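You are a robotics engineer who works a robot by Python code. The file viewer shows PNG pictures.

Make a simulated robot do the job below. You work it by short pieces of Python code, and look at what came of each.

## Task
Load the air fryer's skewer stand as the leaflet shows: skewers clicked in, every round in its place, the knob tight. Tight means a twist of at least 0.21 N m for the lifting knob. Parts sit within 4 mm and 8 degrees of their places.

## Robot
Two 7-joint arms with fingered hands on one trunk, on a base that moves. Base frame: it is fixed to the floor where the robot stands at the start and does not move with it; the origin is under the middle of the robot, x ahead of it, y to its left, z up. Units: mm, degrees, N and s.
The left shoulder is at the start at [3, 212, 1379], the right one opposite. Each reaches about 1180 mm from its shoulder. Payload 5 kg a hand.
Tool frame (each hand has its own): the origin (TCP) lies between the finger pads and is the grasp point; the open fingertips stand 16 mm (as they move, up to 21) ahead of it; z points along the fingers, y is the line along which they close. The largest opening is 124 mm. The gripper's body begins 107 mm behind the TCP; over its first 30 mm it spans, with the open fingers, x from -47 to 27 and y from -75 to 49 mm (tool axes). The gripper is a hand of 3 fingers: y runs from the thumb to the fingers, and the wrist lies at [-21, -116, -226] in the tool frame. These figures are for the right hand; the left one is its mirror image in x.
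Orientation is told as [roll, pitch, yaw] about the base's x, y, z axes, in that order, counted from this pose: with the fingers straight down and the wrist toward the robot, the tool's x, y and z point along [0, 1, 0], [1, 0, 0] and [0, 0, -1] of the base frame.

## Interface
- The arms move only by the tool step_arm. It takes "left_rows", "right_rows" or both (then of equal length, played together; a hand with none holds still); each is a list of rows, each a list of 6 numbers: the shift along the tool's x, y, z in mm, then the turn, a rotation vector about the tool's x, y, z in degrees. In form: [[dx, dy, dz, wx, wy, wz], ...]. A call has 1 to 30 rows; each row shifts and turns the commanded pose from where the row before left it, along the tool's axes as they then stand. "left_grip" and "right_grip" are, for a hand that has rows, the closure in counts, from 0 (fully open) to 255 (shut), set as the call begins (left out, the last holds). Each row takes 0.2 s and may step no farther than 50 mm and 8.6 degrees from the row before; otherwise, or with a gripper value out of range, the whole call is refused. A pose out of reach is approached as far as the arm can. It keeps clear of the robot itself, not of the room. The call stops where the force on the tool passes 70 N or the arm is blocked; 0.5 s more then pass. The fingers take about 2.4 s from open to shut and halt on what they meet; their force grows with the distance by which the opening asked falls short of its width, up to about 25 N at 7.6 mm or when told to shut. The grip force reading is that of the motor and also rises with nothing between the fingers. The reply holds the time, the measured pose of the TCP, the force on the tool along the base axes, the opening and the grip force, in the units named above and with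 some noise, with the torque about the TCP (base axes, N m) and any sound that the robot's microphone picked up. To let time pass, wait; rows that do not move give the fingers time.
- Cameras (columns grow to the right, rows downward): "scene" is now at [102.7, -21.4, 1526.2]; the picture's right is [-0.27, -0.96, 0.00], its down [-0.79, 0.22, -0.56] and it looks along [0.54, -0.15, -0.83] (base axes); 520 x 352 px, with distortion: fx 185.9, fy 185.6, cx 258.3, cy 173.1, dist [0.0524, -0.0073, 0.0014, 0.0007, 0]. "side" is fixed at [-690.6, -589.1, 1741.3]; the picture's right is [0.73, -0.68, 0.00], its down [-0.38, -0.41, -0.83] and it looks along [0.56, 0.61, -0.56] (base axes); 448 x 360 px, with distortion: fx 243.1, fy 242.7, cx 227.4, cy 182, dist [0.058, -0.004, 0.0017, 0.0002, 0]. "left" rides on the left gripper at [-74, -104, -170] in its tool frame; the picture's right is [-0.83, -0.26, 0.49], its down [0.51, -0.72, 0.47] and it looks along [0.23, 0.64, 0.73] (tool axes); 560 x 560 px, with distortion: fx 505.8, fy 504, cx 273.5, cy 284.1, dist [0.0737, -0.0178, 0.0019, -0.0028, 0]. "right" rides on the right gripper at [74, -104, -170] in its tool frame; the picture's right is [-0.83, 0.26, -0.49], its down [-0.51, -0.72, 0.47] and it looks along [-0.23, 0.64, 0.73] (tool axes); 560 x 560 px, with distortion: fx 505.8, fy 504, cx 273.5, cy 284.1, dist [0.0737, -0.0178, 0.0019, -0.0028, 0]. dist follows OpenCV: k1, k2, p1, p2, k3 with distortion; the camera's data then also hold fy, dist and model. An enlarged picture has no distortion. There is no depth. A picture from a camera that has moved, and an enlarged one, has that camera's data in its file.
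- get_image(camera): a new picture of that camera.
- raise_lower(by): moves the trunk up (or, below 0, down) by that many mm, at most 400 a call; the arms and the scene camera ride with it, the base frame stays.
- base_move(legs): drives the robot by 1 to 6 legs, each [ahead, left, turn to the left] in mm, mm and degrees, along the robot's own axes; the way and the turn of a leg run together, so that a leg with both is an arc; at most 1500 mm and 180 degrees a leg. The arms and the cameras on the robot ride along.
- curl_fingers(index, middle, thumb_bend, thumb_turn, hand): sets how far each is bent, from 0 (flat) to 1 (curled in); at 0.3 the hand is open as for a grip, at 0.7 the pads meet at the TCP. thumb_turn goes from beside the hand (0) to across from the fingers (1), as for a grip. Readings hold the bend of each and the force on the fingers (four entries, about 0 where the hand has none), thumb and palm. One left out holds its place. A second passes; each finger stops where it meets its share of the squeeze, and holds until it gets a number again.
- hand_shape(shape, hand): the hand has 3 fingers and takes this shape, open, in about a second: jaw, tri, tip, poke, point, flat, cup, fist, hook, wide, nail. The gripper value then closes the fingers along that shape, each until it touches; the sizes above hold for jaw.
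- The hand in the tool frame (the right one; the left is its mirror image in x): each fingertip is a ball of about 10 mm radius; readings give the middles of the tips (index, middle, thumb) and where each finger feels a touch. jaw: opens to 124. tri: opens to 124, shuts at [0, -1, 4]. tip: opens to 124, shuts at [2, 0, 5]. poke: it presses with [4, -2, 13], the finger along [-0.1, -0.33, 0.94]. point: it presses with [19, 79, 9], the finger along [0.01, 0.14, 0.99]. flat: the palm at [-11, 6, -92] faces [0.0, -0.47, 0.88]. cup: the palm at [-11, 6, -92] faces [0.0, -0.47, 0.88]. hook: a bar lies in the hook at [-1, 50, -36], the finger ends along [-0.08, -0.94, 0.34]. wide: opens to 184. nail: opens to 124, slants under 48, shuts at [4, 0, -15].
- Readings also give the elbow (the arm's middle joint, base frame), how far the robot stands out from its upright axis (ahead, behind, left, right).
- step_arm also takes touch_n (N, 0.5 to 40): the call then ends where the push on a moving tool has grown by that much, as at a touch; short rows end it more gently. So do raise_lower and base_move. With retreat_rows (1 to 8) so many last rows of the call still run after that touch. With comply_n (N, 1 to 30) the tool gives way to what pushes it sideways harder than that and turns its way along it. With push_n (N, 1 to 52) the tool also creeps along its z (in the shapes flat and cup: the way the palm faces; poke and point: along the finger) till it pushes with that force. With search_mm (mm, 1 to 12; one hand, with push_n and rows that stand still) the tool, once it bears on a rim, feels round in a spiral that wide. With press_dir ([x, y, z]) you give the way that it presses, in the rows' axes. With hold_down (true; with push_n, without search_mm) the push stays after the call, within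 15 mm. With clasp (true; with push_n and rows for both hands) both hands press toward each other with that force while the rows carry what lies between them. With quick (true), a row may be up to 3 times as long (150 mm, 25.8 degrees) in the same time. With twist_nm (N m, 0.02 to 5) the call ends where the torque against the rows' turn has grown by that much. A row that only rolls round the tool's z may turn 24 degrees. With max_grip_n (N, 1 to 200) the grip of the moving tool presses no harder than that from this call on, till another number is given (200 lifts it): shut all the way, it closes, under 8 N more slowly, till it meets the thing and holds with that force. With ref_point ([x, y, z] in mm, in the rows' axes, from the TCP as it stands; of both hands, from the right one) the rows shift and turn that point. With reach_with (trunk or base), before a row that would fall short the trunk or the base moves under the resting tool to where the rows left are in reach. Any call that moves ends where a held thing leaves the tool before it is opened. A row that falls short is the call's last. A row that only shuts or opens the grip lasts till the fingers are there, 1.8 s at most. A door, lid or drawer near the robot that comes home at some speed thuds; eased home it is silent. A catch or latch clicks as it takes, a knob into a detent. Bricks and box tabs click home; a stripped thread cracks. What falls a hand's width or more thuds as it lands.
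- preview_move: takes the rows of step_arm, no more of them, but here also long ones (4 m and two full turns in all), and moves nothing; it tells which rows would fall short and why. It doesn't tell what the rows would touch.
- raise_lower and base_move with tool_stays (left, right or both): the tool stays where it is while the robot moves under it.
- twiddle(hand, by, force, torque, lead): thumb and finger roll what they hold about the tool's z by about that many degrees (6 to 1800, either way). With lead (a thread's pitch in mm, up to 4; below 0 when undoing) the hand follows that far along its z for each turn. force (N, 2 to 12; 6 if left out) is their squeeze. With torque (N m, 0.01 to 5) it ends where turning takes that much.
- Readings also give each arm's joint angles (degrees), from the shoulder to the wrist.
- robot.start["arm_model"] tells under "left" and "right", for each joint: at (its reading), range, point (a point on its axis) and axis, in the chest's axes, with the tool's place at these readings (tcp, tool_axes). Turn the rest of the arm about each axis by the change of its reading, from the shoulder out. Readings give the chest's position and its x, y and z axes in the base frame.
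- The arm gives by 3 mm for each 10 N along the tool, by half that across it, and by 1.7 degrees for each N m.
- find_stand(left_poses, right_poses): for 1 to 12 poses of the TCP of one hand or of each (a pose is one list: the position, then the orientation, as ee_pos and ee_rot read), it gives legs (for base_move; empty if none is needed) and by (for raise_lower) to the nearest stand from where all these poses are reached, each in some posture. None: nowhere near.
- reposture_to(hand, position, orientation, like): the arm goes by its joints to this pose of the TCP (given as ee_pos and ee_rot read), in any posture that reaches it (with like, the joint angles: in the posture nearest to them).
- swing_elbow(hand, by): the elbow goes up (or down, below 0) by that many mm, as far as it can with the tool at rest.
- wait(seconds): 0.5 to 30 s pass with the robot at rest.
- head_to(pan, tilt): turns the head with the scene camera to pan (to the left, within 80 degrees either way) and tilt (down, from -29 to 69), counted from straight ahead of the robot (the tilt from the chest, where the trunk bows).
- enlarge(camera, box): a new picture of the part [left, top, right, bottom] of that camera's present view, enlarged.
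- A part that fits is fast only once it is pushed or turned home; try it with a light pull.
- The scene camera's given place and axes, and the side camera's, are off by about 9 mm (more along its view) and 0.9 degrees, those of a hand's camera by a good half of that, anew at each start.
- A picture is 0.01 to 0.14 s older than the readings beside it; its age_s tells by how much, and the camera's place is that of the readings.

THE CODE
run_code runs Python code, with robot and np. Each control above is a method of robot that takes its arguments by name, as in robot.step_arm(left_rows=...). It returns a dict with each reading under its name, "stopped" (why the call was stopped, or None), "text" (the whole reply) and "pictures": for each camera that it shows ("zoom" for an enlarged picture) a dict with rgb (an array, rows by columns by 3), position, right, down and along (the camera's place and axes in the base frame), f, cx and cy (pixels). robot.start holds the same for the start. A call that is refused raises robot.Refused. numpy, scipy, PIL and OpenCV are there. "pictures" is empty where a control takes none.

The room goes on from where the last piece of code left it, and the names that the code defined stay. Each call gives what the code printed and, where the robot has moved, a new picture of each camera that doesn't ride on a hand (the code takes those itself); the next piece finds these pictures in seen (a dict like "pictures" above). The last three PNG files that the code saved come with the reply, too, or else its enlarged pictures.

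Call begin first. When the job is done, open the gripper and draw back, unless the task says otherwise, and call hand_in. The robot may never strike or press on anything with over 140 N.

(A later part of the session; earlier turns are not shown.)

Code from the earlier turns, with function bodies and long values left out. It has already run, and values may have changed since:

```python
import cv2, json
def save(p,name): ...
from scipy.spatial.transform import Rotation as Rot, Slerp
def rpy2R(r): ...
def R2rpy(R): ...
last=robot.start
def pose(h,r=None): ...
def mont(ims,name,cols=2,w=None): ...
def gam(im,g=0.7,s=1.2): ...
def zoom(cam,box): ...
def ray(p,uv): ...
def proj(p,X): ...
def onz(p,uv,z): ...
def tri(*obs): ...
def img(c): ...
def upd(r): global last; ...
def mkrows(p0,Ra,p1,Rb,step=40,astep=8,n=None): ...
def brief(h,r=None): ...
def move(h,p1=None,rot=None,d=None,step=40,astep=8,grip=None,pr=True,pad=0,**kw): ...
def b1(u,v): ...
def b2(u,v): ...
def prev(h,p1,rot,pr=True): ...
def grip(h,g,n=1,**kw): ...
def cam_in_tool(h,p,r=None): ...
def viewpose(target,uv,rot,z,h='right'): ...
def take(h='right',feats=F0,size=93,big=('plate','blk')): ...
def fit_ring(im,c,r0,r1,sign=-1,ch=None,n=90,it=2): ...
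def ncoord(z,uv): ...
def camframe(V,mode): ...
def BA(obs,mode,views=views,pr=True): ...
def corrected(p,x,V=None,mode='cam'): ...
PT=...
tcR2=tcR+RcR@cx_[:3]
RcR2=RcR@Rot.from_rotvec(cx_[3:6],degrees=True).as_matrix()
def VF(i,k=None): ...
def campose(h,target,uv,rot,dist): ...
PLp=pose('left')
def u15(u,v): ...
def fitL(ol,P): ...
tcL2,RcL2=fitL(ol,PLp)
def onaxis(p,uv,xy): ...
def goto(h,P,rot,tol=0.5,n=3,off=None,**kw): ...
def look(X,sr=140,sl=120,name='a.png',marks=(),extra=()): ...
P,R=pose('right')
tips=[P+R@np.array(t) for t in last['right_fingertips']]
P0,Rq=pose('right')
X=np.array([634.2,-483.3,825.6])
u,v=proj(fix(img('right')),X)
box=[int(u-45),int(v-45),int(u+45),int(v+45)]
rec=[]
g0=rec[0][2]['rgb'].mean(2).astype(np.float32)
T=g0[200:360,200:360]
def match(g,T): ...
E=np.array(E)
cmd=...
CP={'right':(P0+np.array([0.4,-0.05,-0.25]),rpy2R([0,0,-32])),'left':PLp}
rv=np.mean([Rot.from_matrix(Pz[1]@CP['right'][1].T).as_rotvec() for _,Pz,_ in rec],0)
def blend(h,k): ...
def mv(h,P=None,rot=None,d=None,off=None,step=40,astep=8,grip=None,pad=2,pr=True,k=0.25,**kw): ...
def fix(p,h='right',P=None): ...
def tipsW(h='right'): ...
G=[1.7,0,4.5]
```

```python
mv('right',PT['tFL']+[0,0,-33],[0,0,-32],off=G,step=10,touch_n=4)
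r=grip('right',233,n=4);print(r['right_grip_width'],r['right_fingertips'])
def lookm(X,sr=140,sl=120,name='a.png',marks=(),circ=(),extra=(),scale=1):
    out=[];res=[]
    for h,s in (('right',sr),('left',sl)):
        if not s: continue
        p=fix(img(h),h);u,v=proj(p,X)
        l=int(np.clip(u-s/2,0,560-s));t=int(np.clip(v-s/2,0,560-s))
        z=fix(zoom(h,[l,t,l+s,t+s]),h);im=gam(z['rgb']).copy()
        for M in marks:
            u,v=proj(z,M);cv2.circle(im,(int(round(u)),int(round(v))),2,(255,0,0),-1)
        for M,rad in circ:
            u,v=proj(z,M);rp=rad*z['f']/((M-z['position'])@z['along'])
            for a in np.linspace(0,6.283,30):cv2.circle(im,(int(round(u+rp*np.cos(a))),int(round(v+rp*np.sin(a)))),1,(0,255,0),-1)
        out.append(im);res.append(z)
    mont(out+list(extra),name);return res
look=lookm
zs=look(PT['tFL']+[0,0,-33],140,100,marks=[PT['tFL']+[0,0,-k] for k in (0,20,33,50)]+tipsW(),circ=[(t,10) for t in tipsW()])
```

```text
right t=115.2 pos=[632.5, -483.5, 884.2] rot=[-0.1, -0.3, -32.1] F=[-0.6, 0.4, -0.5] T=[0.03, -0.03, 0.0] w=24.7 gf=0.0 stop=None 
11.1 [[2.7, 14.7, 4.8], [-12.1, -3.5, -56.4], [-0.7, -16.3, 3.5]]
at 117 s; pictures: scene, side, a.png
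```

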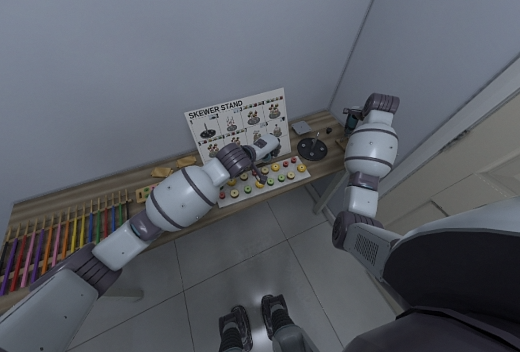

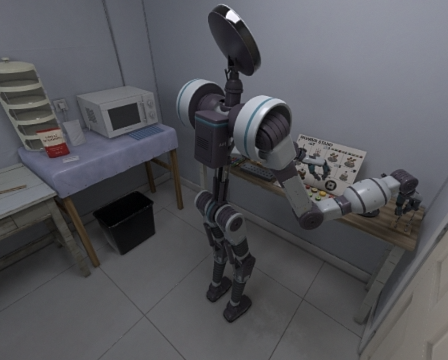

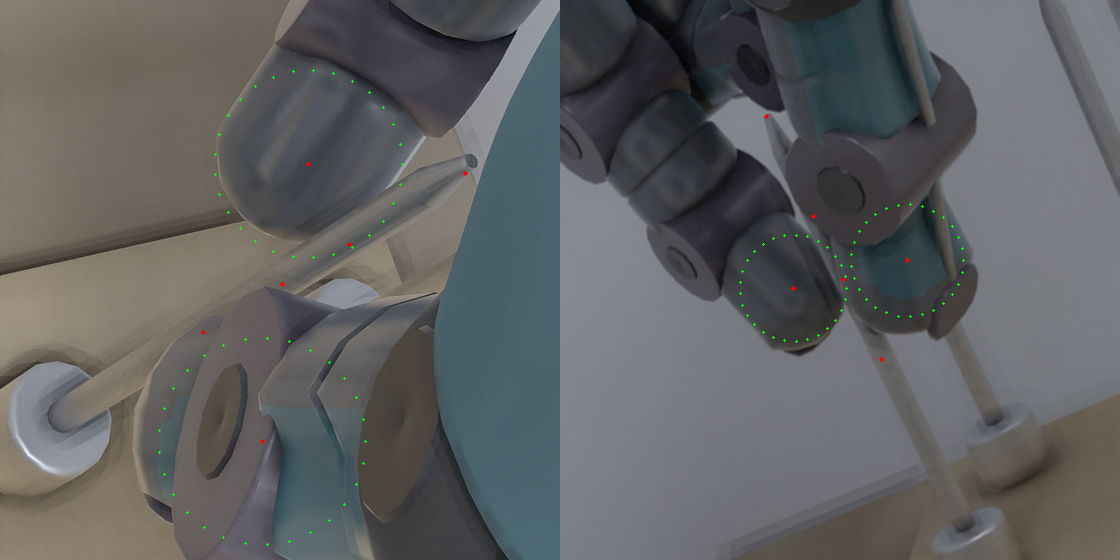

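```python
def tool(v,h='right'): return CP[h][1]@np.array(v,float)
mv('right',d=tool([0,1.5,0]))
r=grip('right',255,n=6);print(r['text'])
zs=look(PT['tFL']+[0,0,-45],160,110,marks=[PT['tFL']+[0,0,-k] for k in (0,20,33,50,87)])
```

```text
right t=117.8 pos=[634.2, -486.3, 883.6] rot=[-0.1, -0.2, -32.1] F=[1.0, -0.2, -0.7] T=[0.01, 0.0, 0.05] w=11.6 gf=0.1 stop=None 
t: 119.6
left_ee_pos: [551.8, -70.5, 929.6]
left_ee_rot: [0.0, -24.6, -52.2]
left_wrist_force: [-0.2, -0.1, -0.7]
left_mean force: [0.1, 0.17, 0.15]
left_wrist_torque: [0.01, -0.01, 0.0]
left_grip_width: 5.0
left_finger_force: 0.0
left_shape: jaw
left_bend: [0.69, 0.69, 0.69, 1.0]
left_finger forces: [0.0, 0.0, 0.1, 0.0, 0.1, 0.0]
left_fingertips: [[-8.1, 11.4, 5.0], [15.1, 12.1, 4.4], [-0.6, -12.7, 3.7]]
left_joint angles: [40.5, 20.7, -63.7, 109.2, 19.1, -45.4, 23.7]
left_elbow: [273.4, 498.2, 1007.2]
right_ee_pos: [634.2, -486.3, 883.6]
right_ee_rot: [-0.1, -0.2, -32.1]
right_wrist_force: [0.5, 0.5, 0.3]
right_mean force: [0.0, -0.05, 0.32]
right_wrist_torque: [-0.04, 0.02, -0.01]
right_grip_width: 0.9
right_finger_force: 24.8
right_shape: tip
right_bend: [0.71, 1.0, 0.73, 1.0]
right_finger forces: [0.0, 0.1, 0.1, 0.1, 0.0, 0.0]
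right_fingertips: [[5.3, 5.0, 3.2], [-12.5, -5.0, -68.7], [-1.3, -4.2, 0.5]]
right_joint angles: [25.7, 14.7, 32.3, 90.7, 3.1, -77.5, -2.3]
right_elbow: [181.3, -201.7, 958.3]
right joints allow a turn about the tool's z of: [180.0, -180.0]
trunk travel left (down, up): [-564.0, -1.0]
robot x, y, heading: [0.4, 150.9, -0.1]
stands out: [691.0, 260.0, 434.0, 685.0]
chest position: [-16.9, 149.0, 1383.1]
chest axes: [[0.9936, -0.0005, -0.1134], [0.0005, 1.0, 0.0], [0.1134, 0.0, 0.9936]]
head pan, tilt: [-15.8, 55.6]
stopped in row 3 (right hand): the held thing left the tool; the commanded pose is now the measured one
at 120 s; pictures: scene, side, a.png
```

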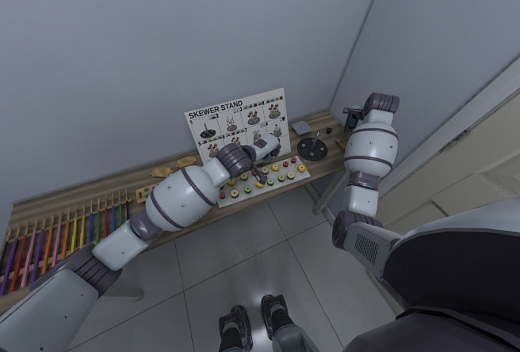

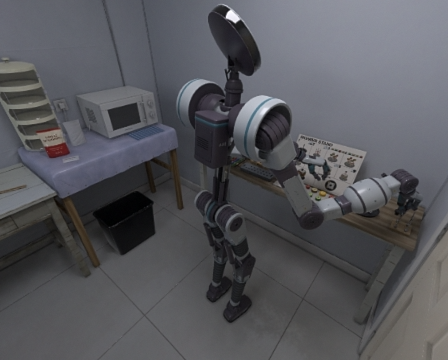

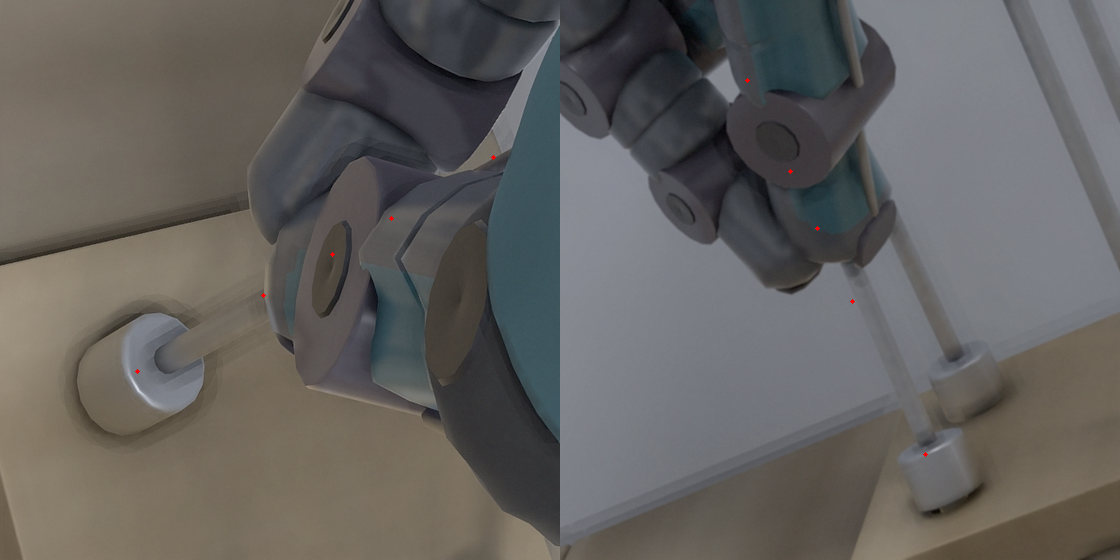

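```python
CP['right']=pose('right')
r=grip('right',205,n=6);print(brief('right'),r['right_fingertips'])
zs=look(PT['tFL']+[0,0,-45],200,130,marks=[PT['tFL']+[0,0,-k] for k in (0,20,33,50,87)])
```

```text
right t=122.2 pos=[636.7, -484.6, 889.8] rot=[-0.1, -0.2, -32.1] F=[-0.3, -1.0, -0.4] T=[0.0, -0.02, 0.02] w=23.4 gf=0.1 stop=None [[1.9, 21.7, 5.4], [-11.8, -4.0, -56.7], [-0.3, -23.0, 4.0]]
at 122 s; pictures: scene, side, a.png
```

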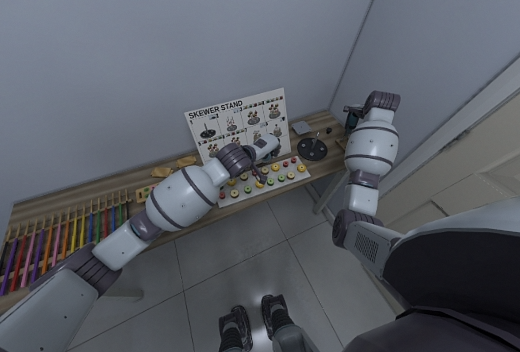

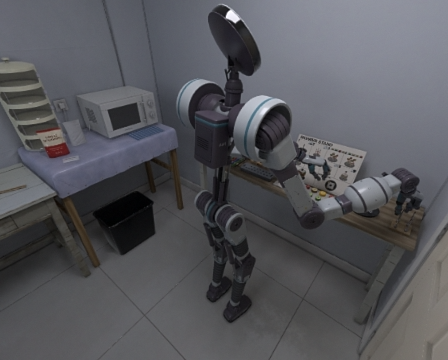

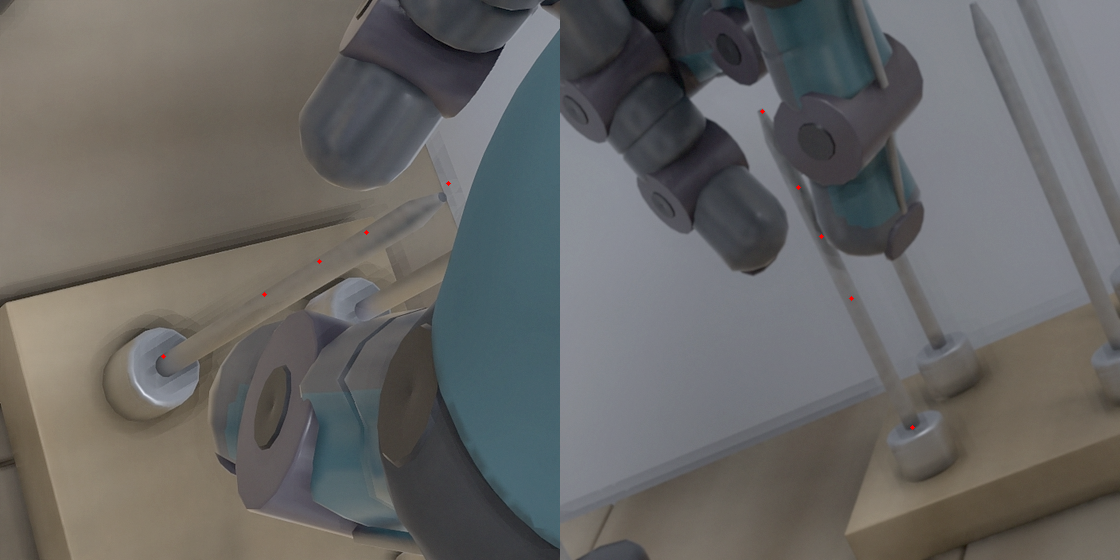

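```python
print(last['text'][-400:])
mv('right',d=[0,0,65],step=15)
mv('right',[560,-400,955],[0,0,25])
upd(robot.hand_shape(shape='jaw',hand='right'))
r=grip('right',224,n=8);print(r['right_grip_width'],r['right_fingertips'])
P,R=CP['right'];p=fix(img('left'),'left');print(proj(p,P),proj(p,P+[0,0,100]));save(p,'a.png')
```

```text
7, 3.0, -78.0, -2.2]
right_elbow: [183.7, -204.4, 958.4]
right joints allow a turn about the tool's z of: [180.0, -180.0]
trunk travel left (down, up): [-564.0, -1.0]
robot x, y, heading: [0.4, 150.9, -0.1]
stands out: [692.0, 260.0, 434.0, 686.0]
chest position: [-16.9, 149.0, 1383.1]
chest axes: [[0.9936, -0.0005, -0.1132], [0.0005, 1.0, 0.0], [0.1132, 0.0, 0.9936]]
head pan, tilt: [-15.8, 55.6]
  [track reset] right [0.6 2.5 2.5] [0. 0. 0.]
right t=124.5 pos=[634.8, -483.8, 951.1] rot=[-0.1, -0.2, -32.1] F=[-0.5, -0.8, -0.3] T=[0.03, 0.02, -0.04] w=23.4 gf=0.1 stop=None 
right t=126.7 pos=[561.1, -400.1, 955.4] rot=[-0.1, -0.1, 25.1] F=[-0.1, 0.0, 0.2] T=[0.02, 0.02, 0.02] w=23.4 gf=0.0 stop=None 
15.0 [[9.1, 17.6, 5.0], [-15.8, 16.8, 4.1], [-0.1, -17.5, 3.0]]
[445.9   25.66] [ 387.73 -116.38]
at 131 s; pictures: scene, side, a.png
```

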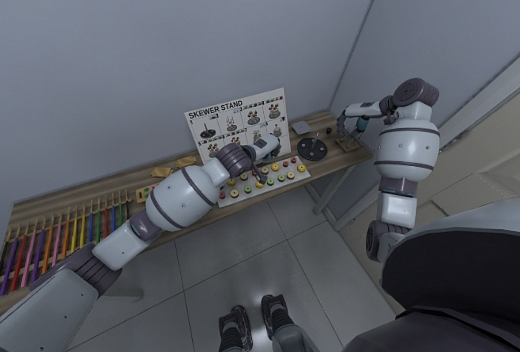

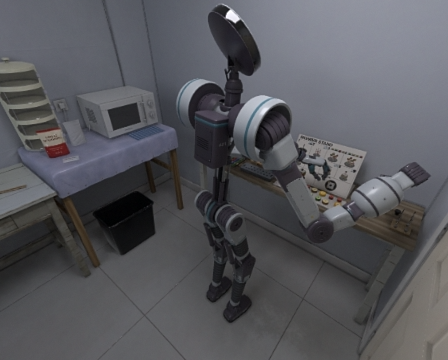

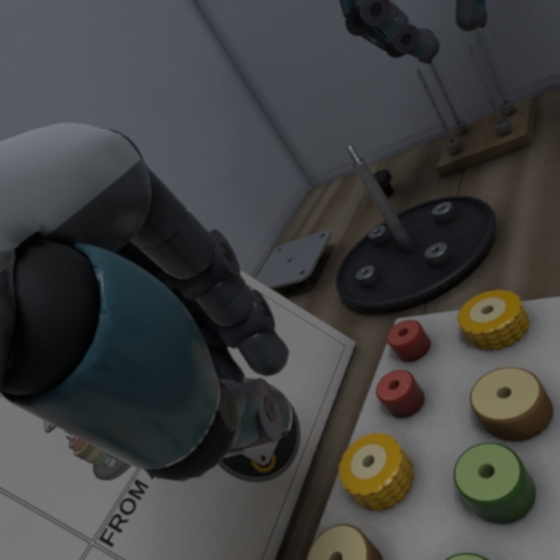

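```python
rotL=[0,-40,-56]
c=CP['left'][0]+CP['left'][1]@tcL2;R=rpy2R(rotL);P=c+[-15,0,-35]-R@tcL2;print(P)
prev('left',P,rotL)
r=mv('left',P,rotL);print(r['left_elbow'])
p=fix(img('left'),'left');P,R=CP['right']
im=gam(p['rgb']).copy()
z=look(P+[0,0,55],0,230,marks=[P+R@np.array([0,y,-k]) for k in range(0,121,20) for y in (-60,-40,-20,0,20,40,60)],extra=[im])
```

```text
[ 545.02 -101.44  945.38]
[ 545.02 -101.44  945.38] [0, -40, -56] every row is in reach
left t=132.4 pos=[545.7, -102.2, 948.2] rot=[0.1, -40.2, -56.2] F=[0.4, 0.9, -0.5] T=[0.0, 0.03, 0.0] w=5.0 gf=0.1 stop=None 
[235.0, 496.9, 982.3]
at 132 s; pictures: scene, side, a.png
```

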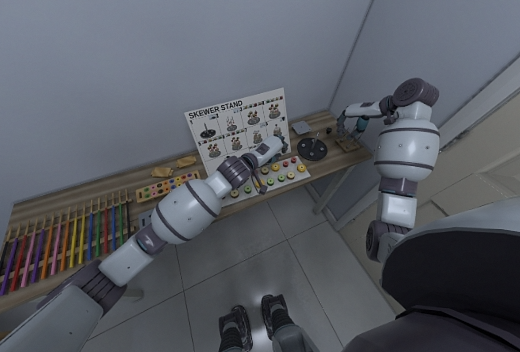

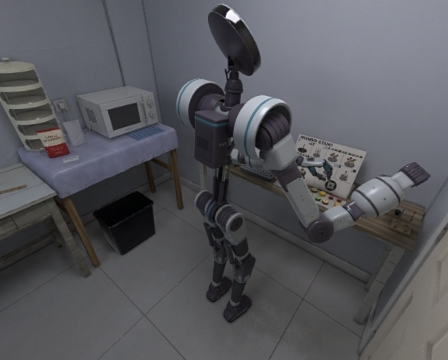

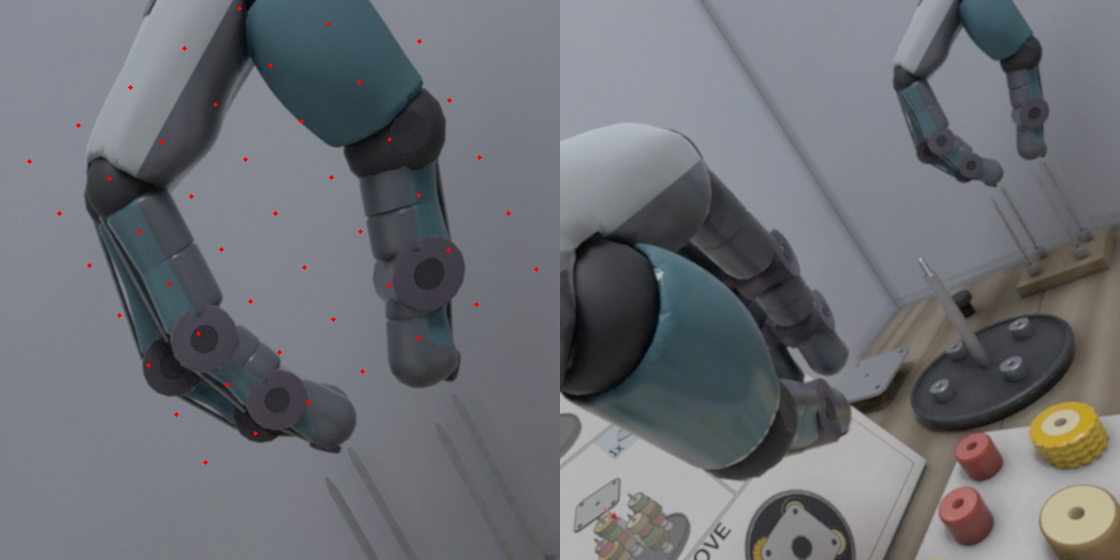

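```python
upd(robot.hand_shape(shape='tip',hand='right'))
r=grip('right',210,n=8)
G=[2.0,-0.5,4.5]
mv('right',PT['tFL']+[0,0,35],[0,0,-32],off=G)
mv('right',PT['tFL']+[0,0,10],off=G,step=10)
zs=look(PT['tFL']+[0,0,-35],200,130,marks=[PT[k] for k in PT]+tipsW())
```

```text
right t=139.0 pos=[632.8, -486.5, 952.8] rot=[0.1, -0.1, -32.0] F=[0.5, -0.9, 0.2] T=[0.0, -0.03, -0.01] w=21.6 gf=0.2 stop=None 
right t=140.0 pos=[633.5, -484.8, 927.0] rot=[0.0, -0.1, -32.0] F=[-0.3, -0.9, 1.0] T=[0.01, 0.01, 0.0] w=21.6 gf=0.1 stop=None
at 140 s; pictures: scene, side, a.png
```

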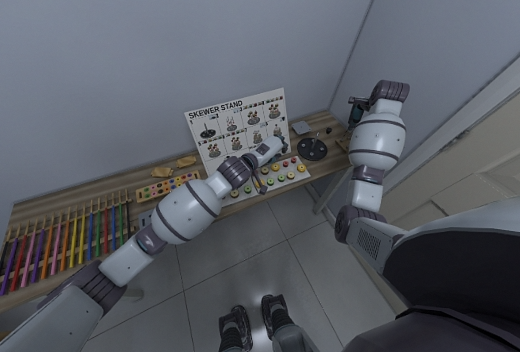

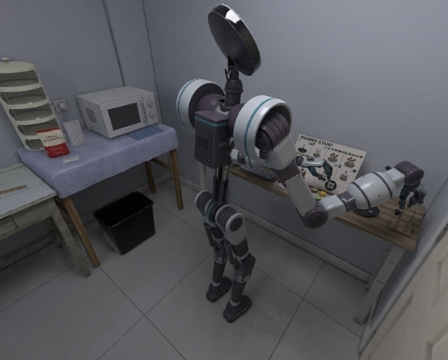

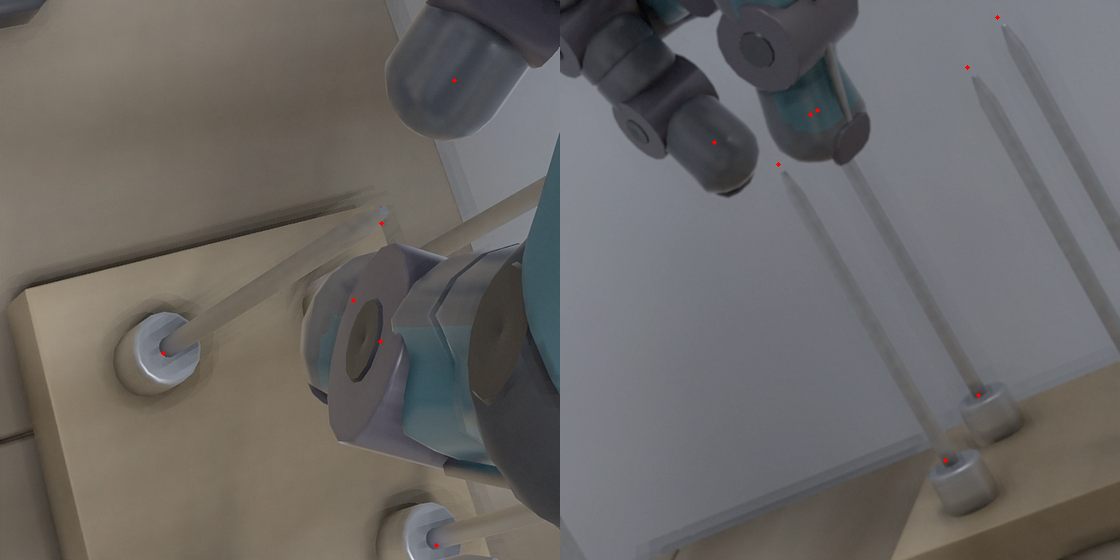

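```python
mv('right',PT['tFL']+[0,0,-24],off=[1.6,-1.0,4.5],step=10,touch_n=4)
r=grip('right',238,n=5,max_grip_n=7);print(brief('right'),r['right_fingertips'])
zs=look(PT['tFL']+[0,0,-35],160,110,name='a.png')
r=grip('right',251,n=8,max_grip_n=7);print(brief('right'),r['right_fingertips'],r['right_finger forces']);print(r['text'][-300:])
zs=look(PT['tFL']+[0,0,-35],160,110,name='b.png')
```

```text
right t=141.9 pos=[634.8, -485.9, 892.9] rot=[0.0, -0.1, -32.0] F=[-0.9, -0.3, 0.4] T=[-0.05, 0.01, -0.03] w=21.6 gf=0.0 stop=None 
right t=144.1 pos=[634.7, -485.9, 892.9] rot=[0.0, -0.1, -32.0] F=[0.0, -0.6, -0.4] T=[0.02, -0.01, 0.01] w=6.3 gf=0.1 stop=None [[3.2, 14.7, 5.5], [-13.0, -3.7, -57.7], [0.2, -15.1, 4.2]]
right t=146.3 pos=[634.7, -485.9, 892.9] rot=[0.0, -0.1, -32.0] F=[0.9, 0.4, 0.8] T=[0.03, 0.03, -0.02] w=0.0 gf=2.8 stop=None [[4.7, 5.2, 5.2], [-12.9, -3.5, -65.2], [-0.7, -13.7, 4.0]] [5.3, 0.1, 0.0, 0.0, 5.3, 0.0]
: [180.0, -180.0]
trunk travel left (down, up): [-564.0, -1.0]
robot x, y, heading: [0.4, 150.9, -0.1]
stands out: [692.0, 260.0, 432.0, 686.0]
chest position: [-17.5, 148.4, 1381.7]
chest axes: [[0.9937, -0.0005, -0.1117], [0.0005, 1.0, 0.0], [0.1117, -0.0001, 0.9937]]
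head pan, tilt: [-15.8, 55.6]
at 146 s; pictures: scene, side, a.png, b.png
```

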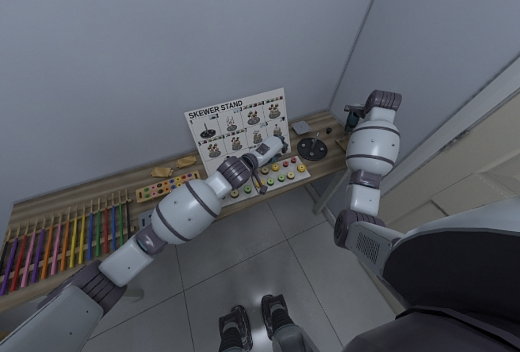

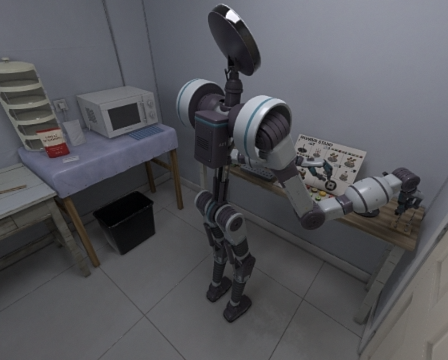

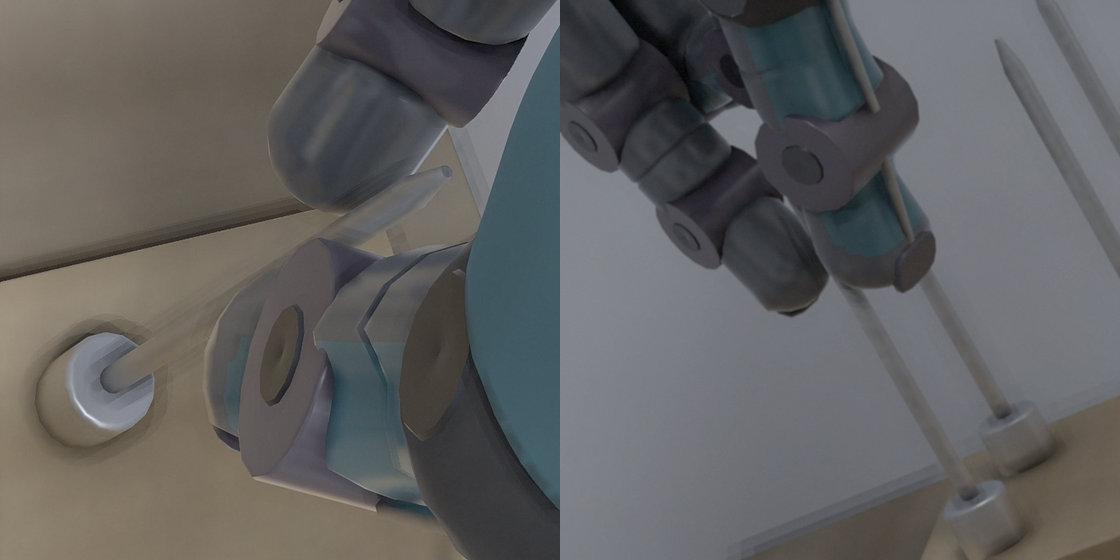

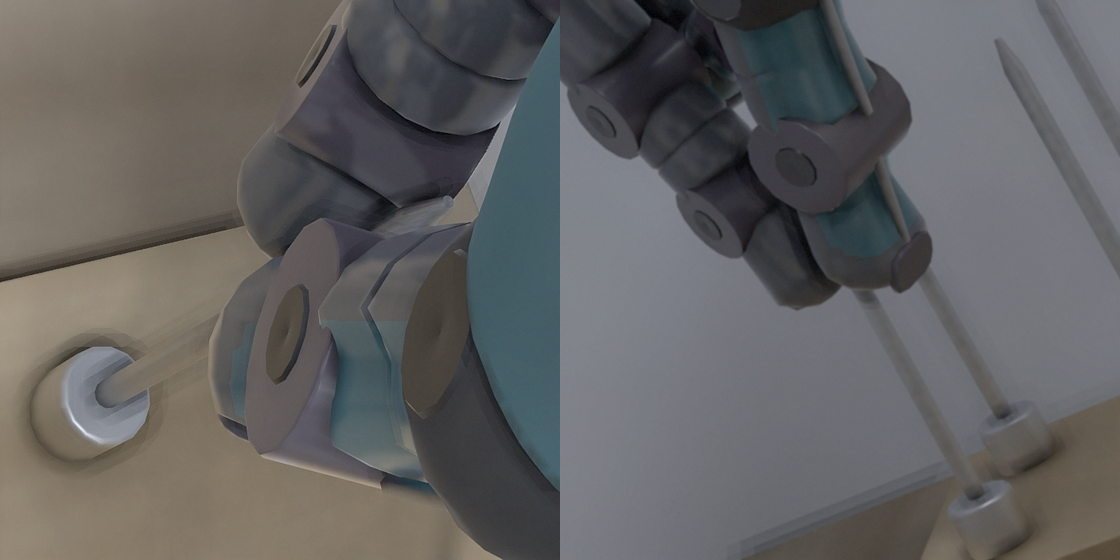

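```python
def st(h='right'):
    r=last;print(brief(h),'ff',r[h+'_finger forces'],'tips',r[h+'_fingertips'],'meanF',r.get(h+'_mean force'))
mv('right',d=tool([0,1.5,0]),pr=False);st()
Pg=CP['right']
mv('right',d=[0,0,22],step=3,pr=False);st()
zs=look(PT['tFL']+[0,0,-60],160,110,name='a.png')
```

```text
right t=147.0 pos=[635.9, -486.6, 893.5] rot=[0.0, -0.1, -32.0] F=[-0.5, 0.4, 1.0] T=[0.02, 0.01, -0.03] w=0.0 gf=3.1 stop=None ff [5.4, 0.0, 0.0, 0.0, 5.3, 0.0] tips [[4.7, 5.2, 5.2], [-12.9, -3.5, -65.2], [-0.7, -13.7, 4.0]] meanF [0.37, 0.2, 0.62]
right t=149.2 pos=[635.8, -486.1, 915.4] rot=[0.0, -0.1, -32.0] F=[0.5, 0.0, -0.5] T=[0.01, -0.01, 0.0] w=0.0 gf=3.2 stop=None ff [5.1, 0.1, 0.0, 0.0, 5.3, 0.1] tips [[4.7, 5.2, 5.2], [-12.9, -3.5, -65.2], [-0.7, -13.7, 4.0]] meanF [-0.25, 0.13, -0.25]
at 149 s; pictures: scene, side, a.png
```

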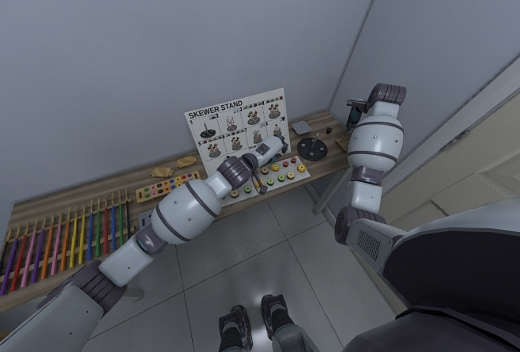

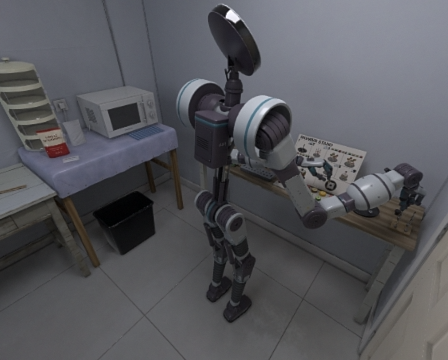

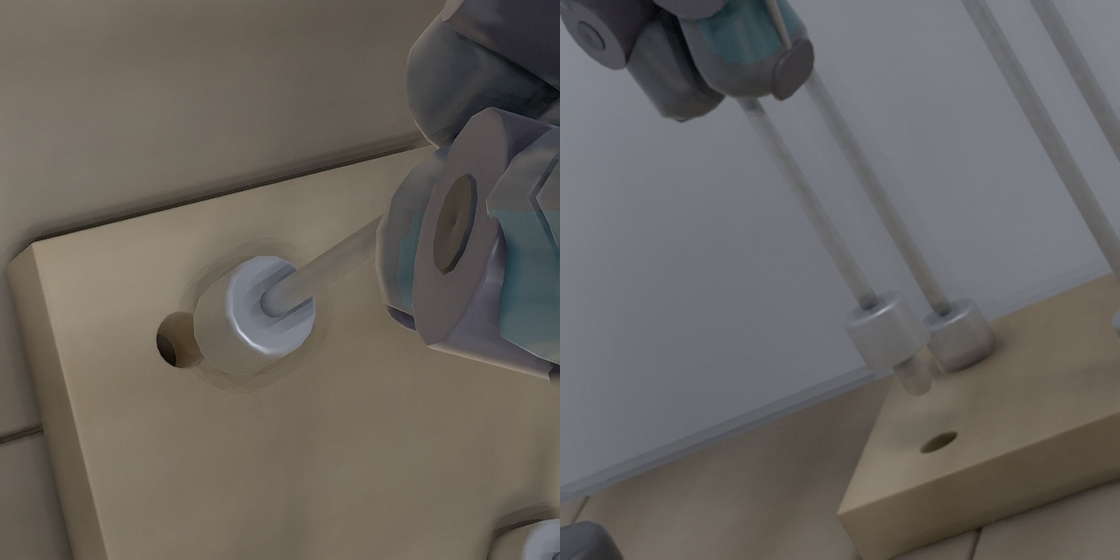

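```python
mv('right',d=[0,0,35],step=8,pr=False)
FOOT=np.array([2,-4,88.3])
mv('right',PT['sF']+[0,0,42],[0,0,20],off=FOOT,step=12,astep=4,pr=False);st()
mv('right',PT['sF']+[0,0,8],off=FOOT,step=6,pr=False,pad=4);st()
zs=look(PT['sF']+[0,0,15],100,93,name='a.png',marks=[PT[k] for k in PT])
```

```text
right t=153.9 pos=[676.3, -345.7, 951.4] rot=[-0.2, -0.3, 20.2] F=[-0.4, 0.5, -0.4] T=[0.01, 0.01, 0.03] w=0.0 gf=3.1 stop=None ff [5.3, 0.0, 0.0, 0.0, 5.3, 0.0] tips [[4.7, 5.2, 5.2], [-12.9, -3.5, -65.2], [0.5, -13.3, 3.4]] meanF [0.07, 0.83, -0.37]
right t=156.0 pos=[677.1, -345.1, 918.4] rot=[-0.1, -0.3, 20.1] F=[-0.2, 0.1, -0.1] T=[0.04, 0.01, 0.0] w=0.0 gf=2.8 stop=None ff [5.2, 0.1, 0.0, 0.0, 5.3, 0.1] tips [[4.7, 5.2, 5.2], [-12.9, -3.5, -65.2], [0.5, -13.3, 3.4]] meanF [0.2, 0.08, -0.24]
at 156 s; pictures: scene, side, a.png
```

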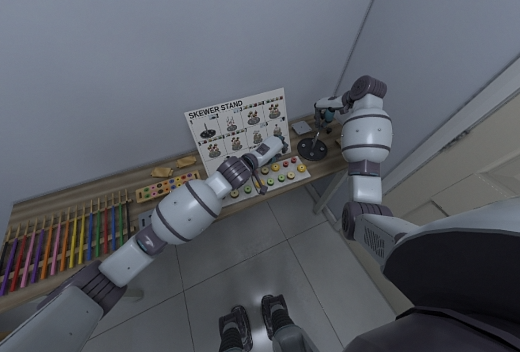

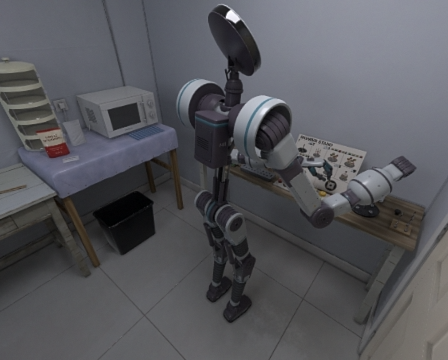

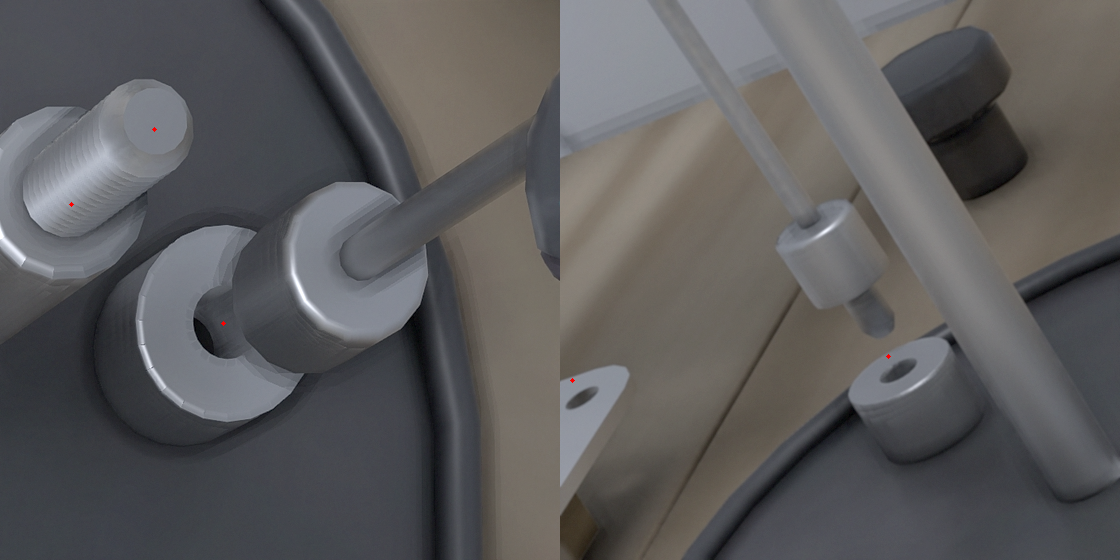

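```python
def anchor(z,uv,X):
    q=dict(z);o,v=ray(z,uv);d=np.array(X)-o;q['position']=o+d-v*(d@v);return q
def skewer_fit(zr,zl,sock,sr,sl,cr,cl,rr,rl):
    a=anchor(zr,sr,sock);b=anchor(zl,sl,sock)
    c,e=tri((a,cr),(b,cl))
    n1=np.cross(ray(a,cr)[1],ray(a,rr)[1]);n2=np.cross(ray(b,cl)[1],ray(b,rl)[1])
    ax=np.cross(n1,n2);ax/=np.linalg.norm(ax);ax*=np.sign(ax[2])
    foot=c-ax*20.7
    print('collar top',c-sock,e,'tilt deg',np.degrees(ax[:2]),'foot',foot-sock,'anchors',a['position']-zr['position'],b['position']-zl['position'])
    return foot-sock,ax
df,ax=skewer_fit(zs[0],zs[1],PT['sF'],(228,323),(338,370),(360,257),(252,222),(520,146),(105,5))
print(proj(anchor(zs[1],(338,370),PT['sF']),PT['sF']+df))
```

```text
collar top [ 0.11 -1.03 28.56] [0.2, 0.2] tilt deg [1.37 1.95] foot [-0.38 -1.73  7.88] anchors [-0.29  0.36 -0.18] [ 0.84 -0.64  2.49]
[320.16 324.04]
at 156 s; pictures: none, as the robot has not moved
```

```python
def align(sock,df,ax,h=3):
    P,R=CP['right'];off=R.T@(sock+df-P)
    rv=np.cross(ax,[0,0,1]);R2=Rot.from_rotvec(rv).as_matrix()@R
    mv('right',sock+[0,0,h],R2,off=off,step=3,astep=1,pr=False,k=0);return off
off=align(PT['sF'],df,ax);st();print(off)
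zs=look(PT['sF']+[0,0,15],100,93,name='a.png')
mv('right',d=[0,0,-9],step=1,touch_n=2,k=0,pr=False);st()
zs=look(PT['sF']+[0,0,15],100,93,name='b.png')
```

```text
right t=157.1 pos=[673.7, -347.7, 912.3] rot=[1.1, -2.0, 20.1] F=[0.0, -0.4, -0.4] T=[-0.01, 0.0, 0.04] w=0.0 gf=3.0 stop=None ff [5.3, 0.0, 0.0, 0.0, 5.3, 0.1] tips [[4.7, 5.2, 5.2], [-12.9, -3.5, -65.2], [0.5, -13.3, 3.4]] meanF [0.01, -0.18, 0.02]
[ 0.34 -5.28 88.63]
right t=159.5 pos=[674.5, -347.4, 903.0] rot=[1.1, -2.0, 20.1] F=[-0.6, -0.1, 0.7] T=[-0.01, 0.0, 0.0] w=0.0 gf=3.0 stop=None ff [5.3, 0.0, 0.0, 0.1, 5.3, 0.0] tips [[4.7, 5.2, 5.2], [-12.9, -3.5, -65.2], [0.5, -13.3, 3.4]] meanF [0.11, 0.29, -0.52]
at 160 s; pictures: scene, side, a.png, b.png
```

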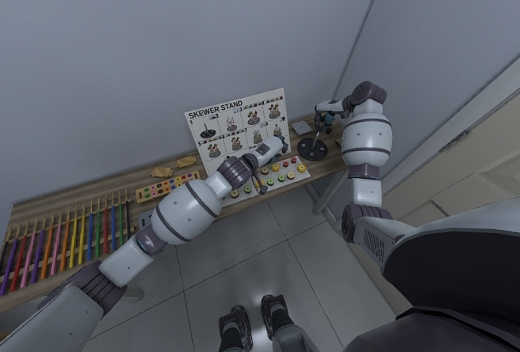

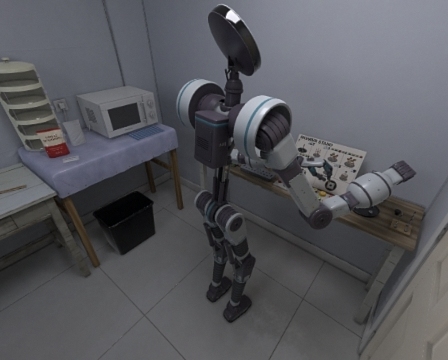

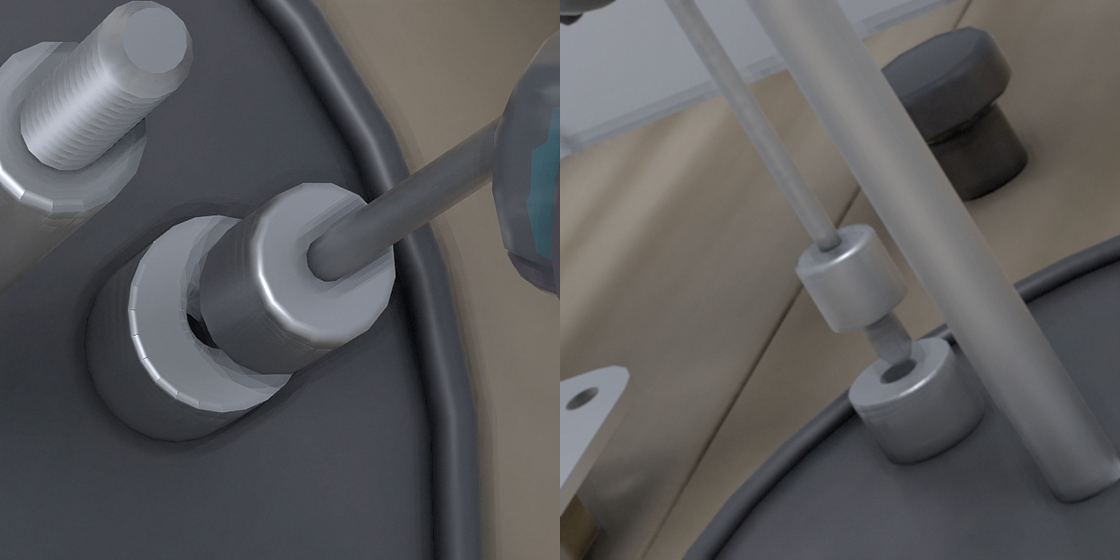

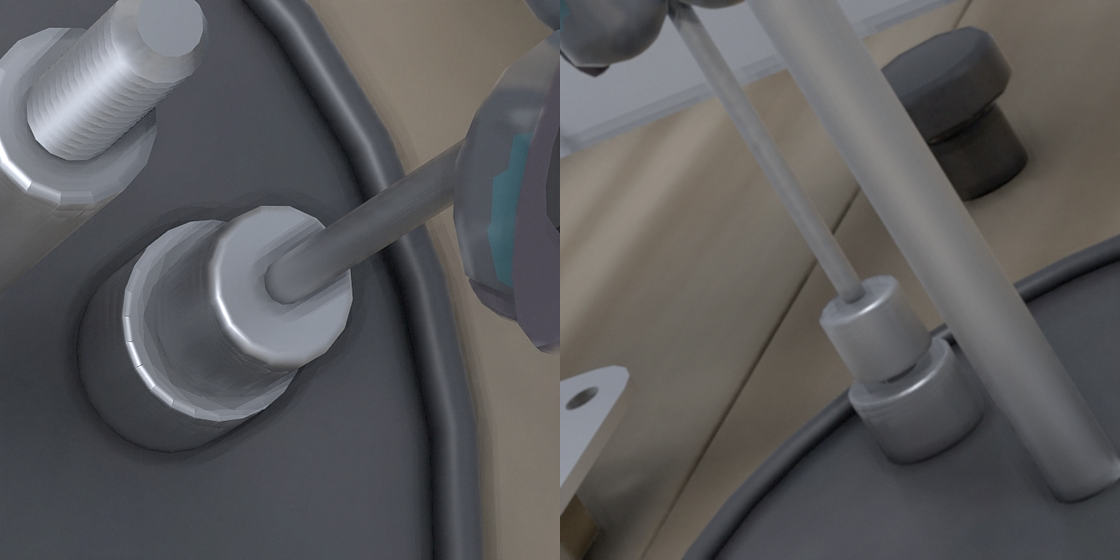

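```python
def extra(r=None):
    r=r or last
    return {k:v for k,v in r.items() if k not in robot.start and 'mean force' not in k and 'joints allow' not in k}
for i in range(5):
    r=mv('right',d=[0,0,-1.5],step=1,k=0,pr=False,pad=4);print(r['right_ee_pos'],r['right_mean force'],r['right_finger forces'],extra())
    if r['stopped']:break
zs=look(PT['sF']+[0,0,25],140,120,name='a.png')
```

```text
[675.2, -348.1, 902.2] [0.03, -0.21, -0.1] [5.3, 0.1, 0.0, 0.0, 5.3, 0.0] {'right_touch': [[0.6, -1.8, 6.0], None, [0.0, -4.7, 3.3]]}
[674.4, -346.2, 901.5] [-0.08, 0.24, 1.91] [8.3, 0.0, 0.0, 0.1, 8.0, 0.0] {'right_touch': [[0.5, -1.2, 5.6], None, [0.8, -4.2, 4.0]]}
  >> heard: snap
[674.5, -346.0, 901.3] [-0.6, 1.31, 3.3] [9.4, 0.1, 0.0, 0.0, 8.5, 0.0] {'right_touch': [[1.6, -0.7, 4.4], None, [-0.3, -4.0, 4.1]], 'heard': 'snap'}
[674.2, -346.7, 900.0] [-0.16, 1.25, 5.29] [9.6, 0.0, 0.1, 0.0, 9.0, 0.1] {'right_touch': [[0.4, -1.2, 5.6], None, [-0.4, -3.8, 3.6]]}
[674.5, -347.0, 899.6] [-1.41, 2.73, 7.24] [10.2, 0.1, 0.0, 0.0, 9.8, 0.1] {'right_touch': [[0.9, -1.3, 4.5], None, [-0.1, -4.2, 4.1]]}
at 167 s; pictures: scene, side, a.png
```

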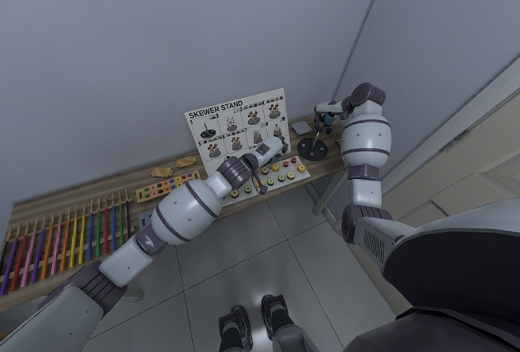

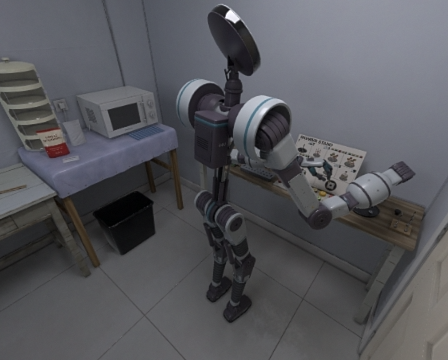

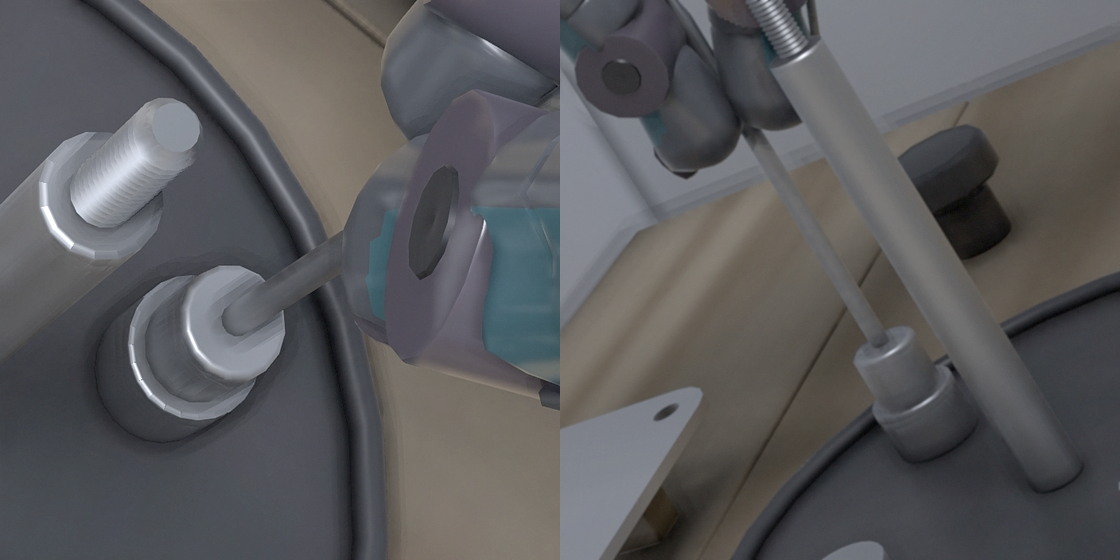

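```python
for dz in (4,1.5,1.5):
    r=mv('right',d=[0,0,dz],step=1,k=0,pr=False,pad=4);print(r['right_ee_pos'],r['right_mean force'],r['right_finger forces'],r.get('heard'))
    if r['right_mean force'][2]<-1.5:break
mv('right',d=[0,0,-1.5],k=0,pr=False)
r=grip('right',215,n=6);st();print(extra())
blend('right',0.5)
zs=look(PT['sF']+[0,0,45],200,160,name='a.png')
```

```text
[675.3, -345.9, 899.6] [-1.45, 2.7, 0.37] [9.6, 0.1, 0.2, 0.1, 8.7, 0.0] None
[675.1, -345.8, 899.9] [-0.07, 2.93, -1.39] [9.7, 0.0, 0.0, 0.0, 7.9, 0.1] None
[674.2, -345.4, 900.9] [-1.04, 2.92, -3.24] [8.9, 0.0, 0.0, 0.1, 8.1, 0.0] None
right t=173.9 pos=[674.1, -345.7, 901.2] rot=[1.1, -2.0, 20.1] F=[0.9, 0.8, -0.3] T=[0.03, 0.0, 0.0] w=19.6 gf=0.1 stop=None ff [0.0, 0.0, 0.1, 0.0, 0.1, 0.1] tips [[1.9, 20.1, 5.9], [-13.0, -5.2, -56.2], [0.7, -20.4, 2.5]] meanF [-0.02, 0.64, -0.47]
{}
at 174 s; pictures: scene, side, a.png
```

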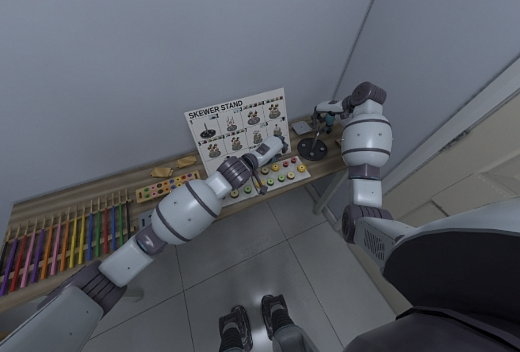

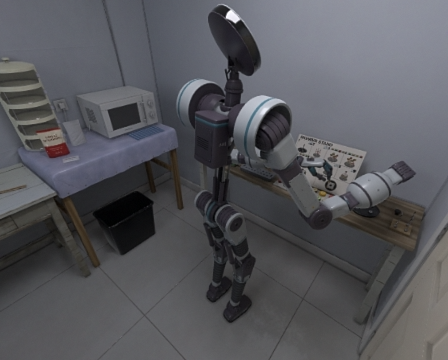

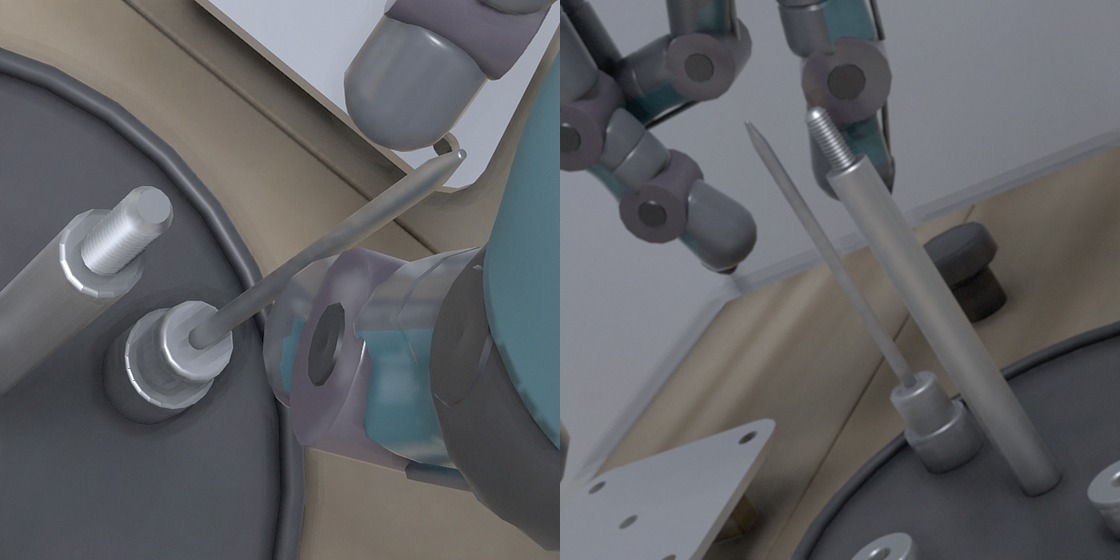

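```python
def pick_skewer_a(k,yaw):
    T=PT[k]
    P=CP['right'][0]
    if P[2]<950: mv('right',d=[0,0,952-P[2]],step=12,pr=False)
    mv('right',T+[0,0,35],[0,0,yaw],off=G,pr=False,step=30,astep=6)
    mv('right',T+[0,0,10],off=G,step=10,pr=False)
    r=mv('right',T+[0,0,-24],off=G,step=10,touch_n=4,pr=False);st()
    assert not r['stopped']
    r=grip('right',236,n=5,max_grip_n=7)
    return look(T+[0,0,-35],160,110,name='a.png',marks=[T,T+[0,0,-87]])
G=[1.3,-2.5,4.5]
zs=pick_skewer_a('tNL',-25)
```

```text
right t=180.5 pos=[587.2, -491.9, 892.7] rot=[0.2, 0.1, -24.9] F=[0.3, 0.2, 0.8] T=[-0.01, -0.02, 0.01] w=19.6 gf=0.0 stop=None ff [0.1, 0.1, 0.0, 0.1, 0.0, 0.0] tips [[1.9, 20.1, 5.9], [-13.0, -5.2, -56.2], [0.7, -20.4, 2.5]] meanF [0.03, -0.11, 0.03]
at 182 s; pictures: scene, side, a.png
```

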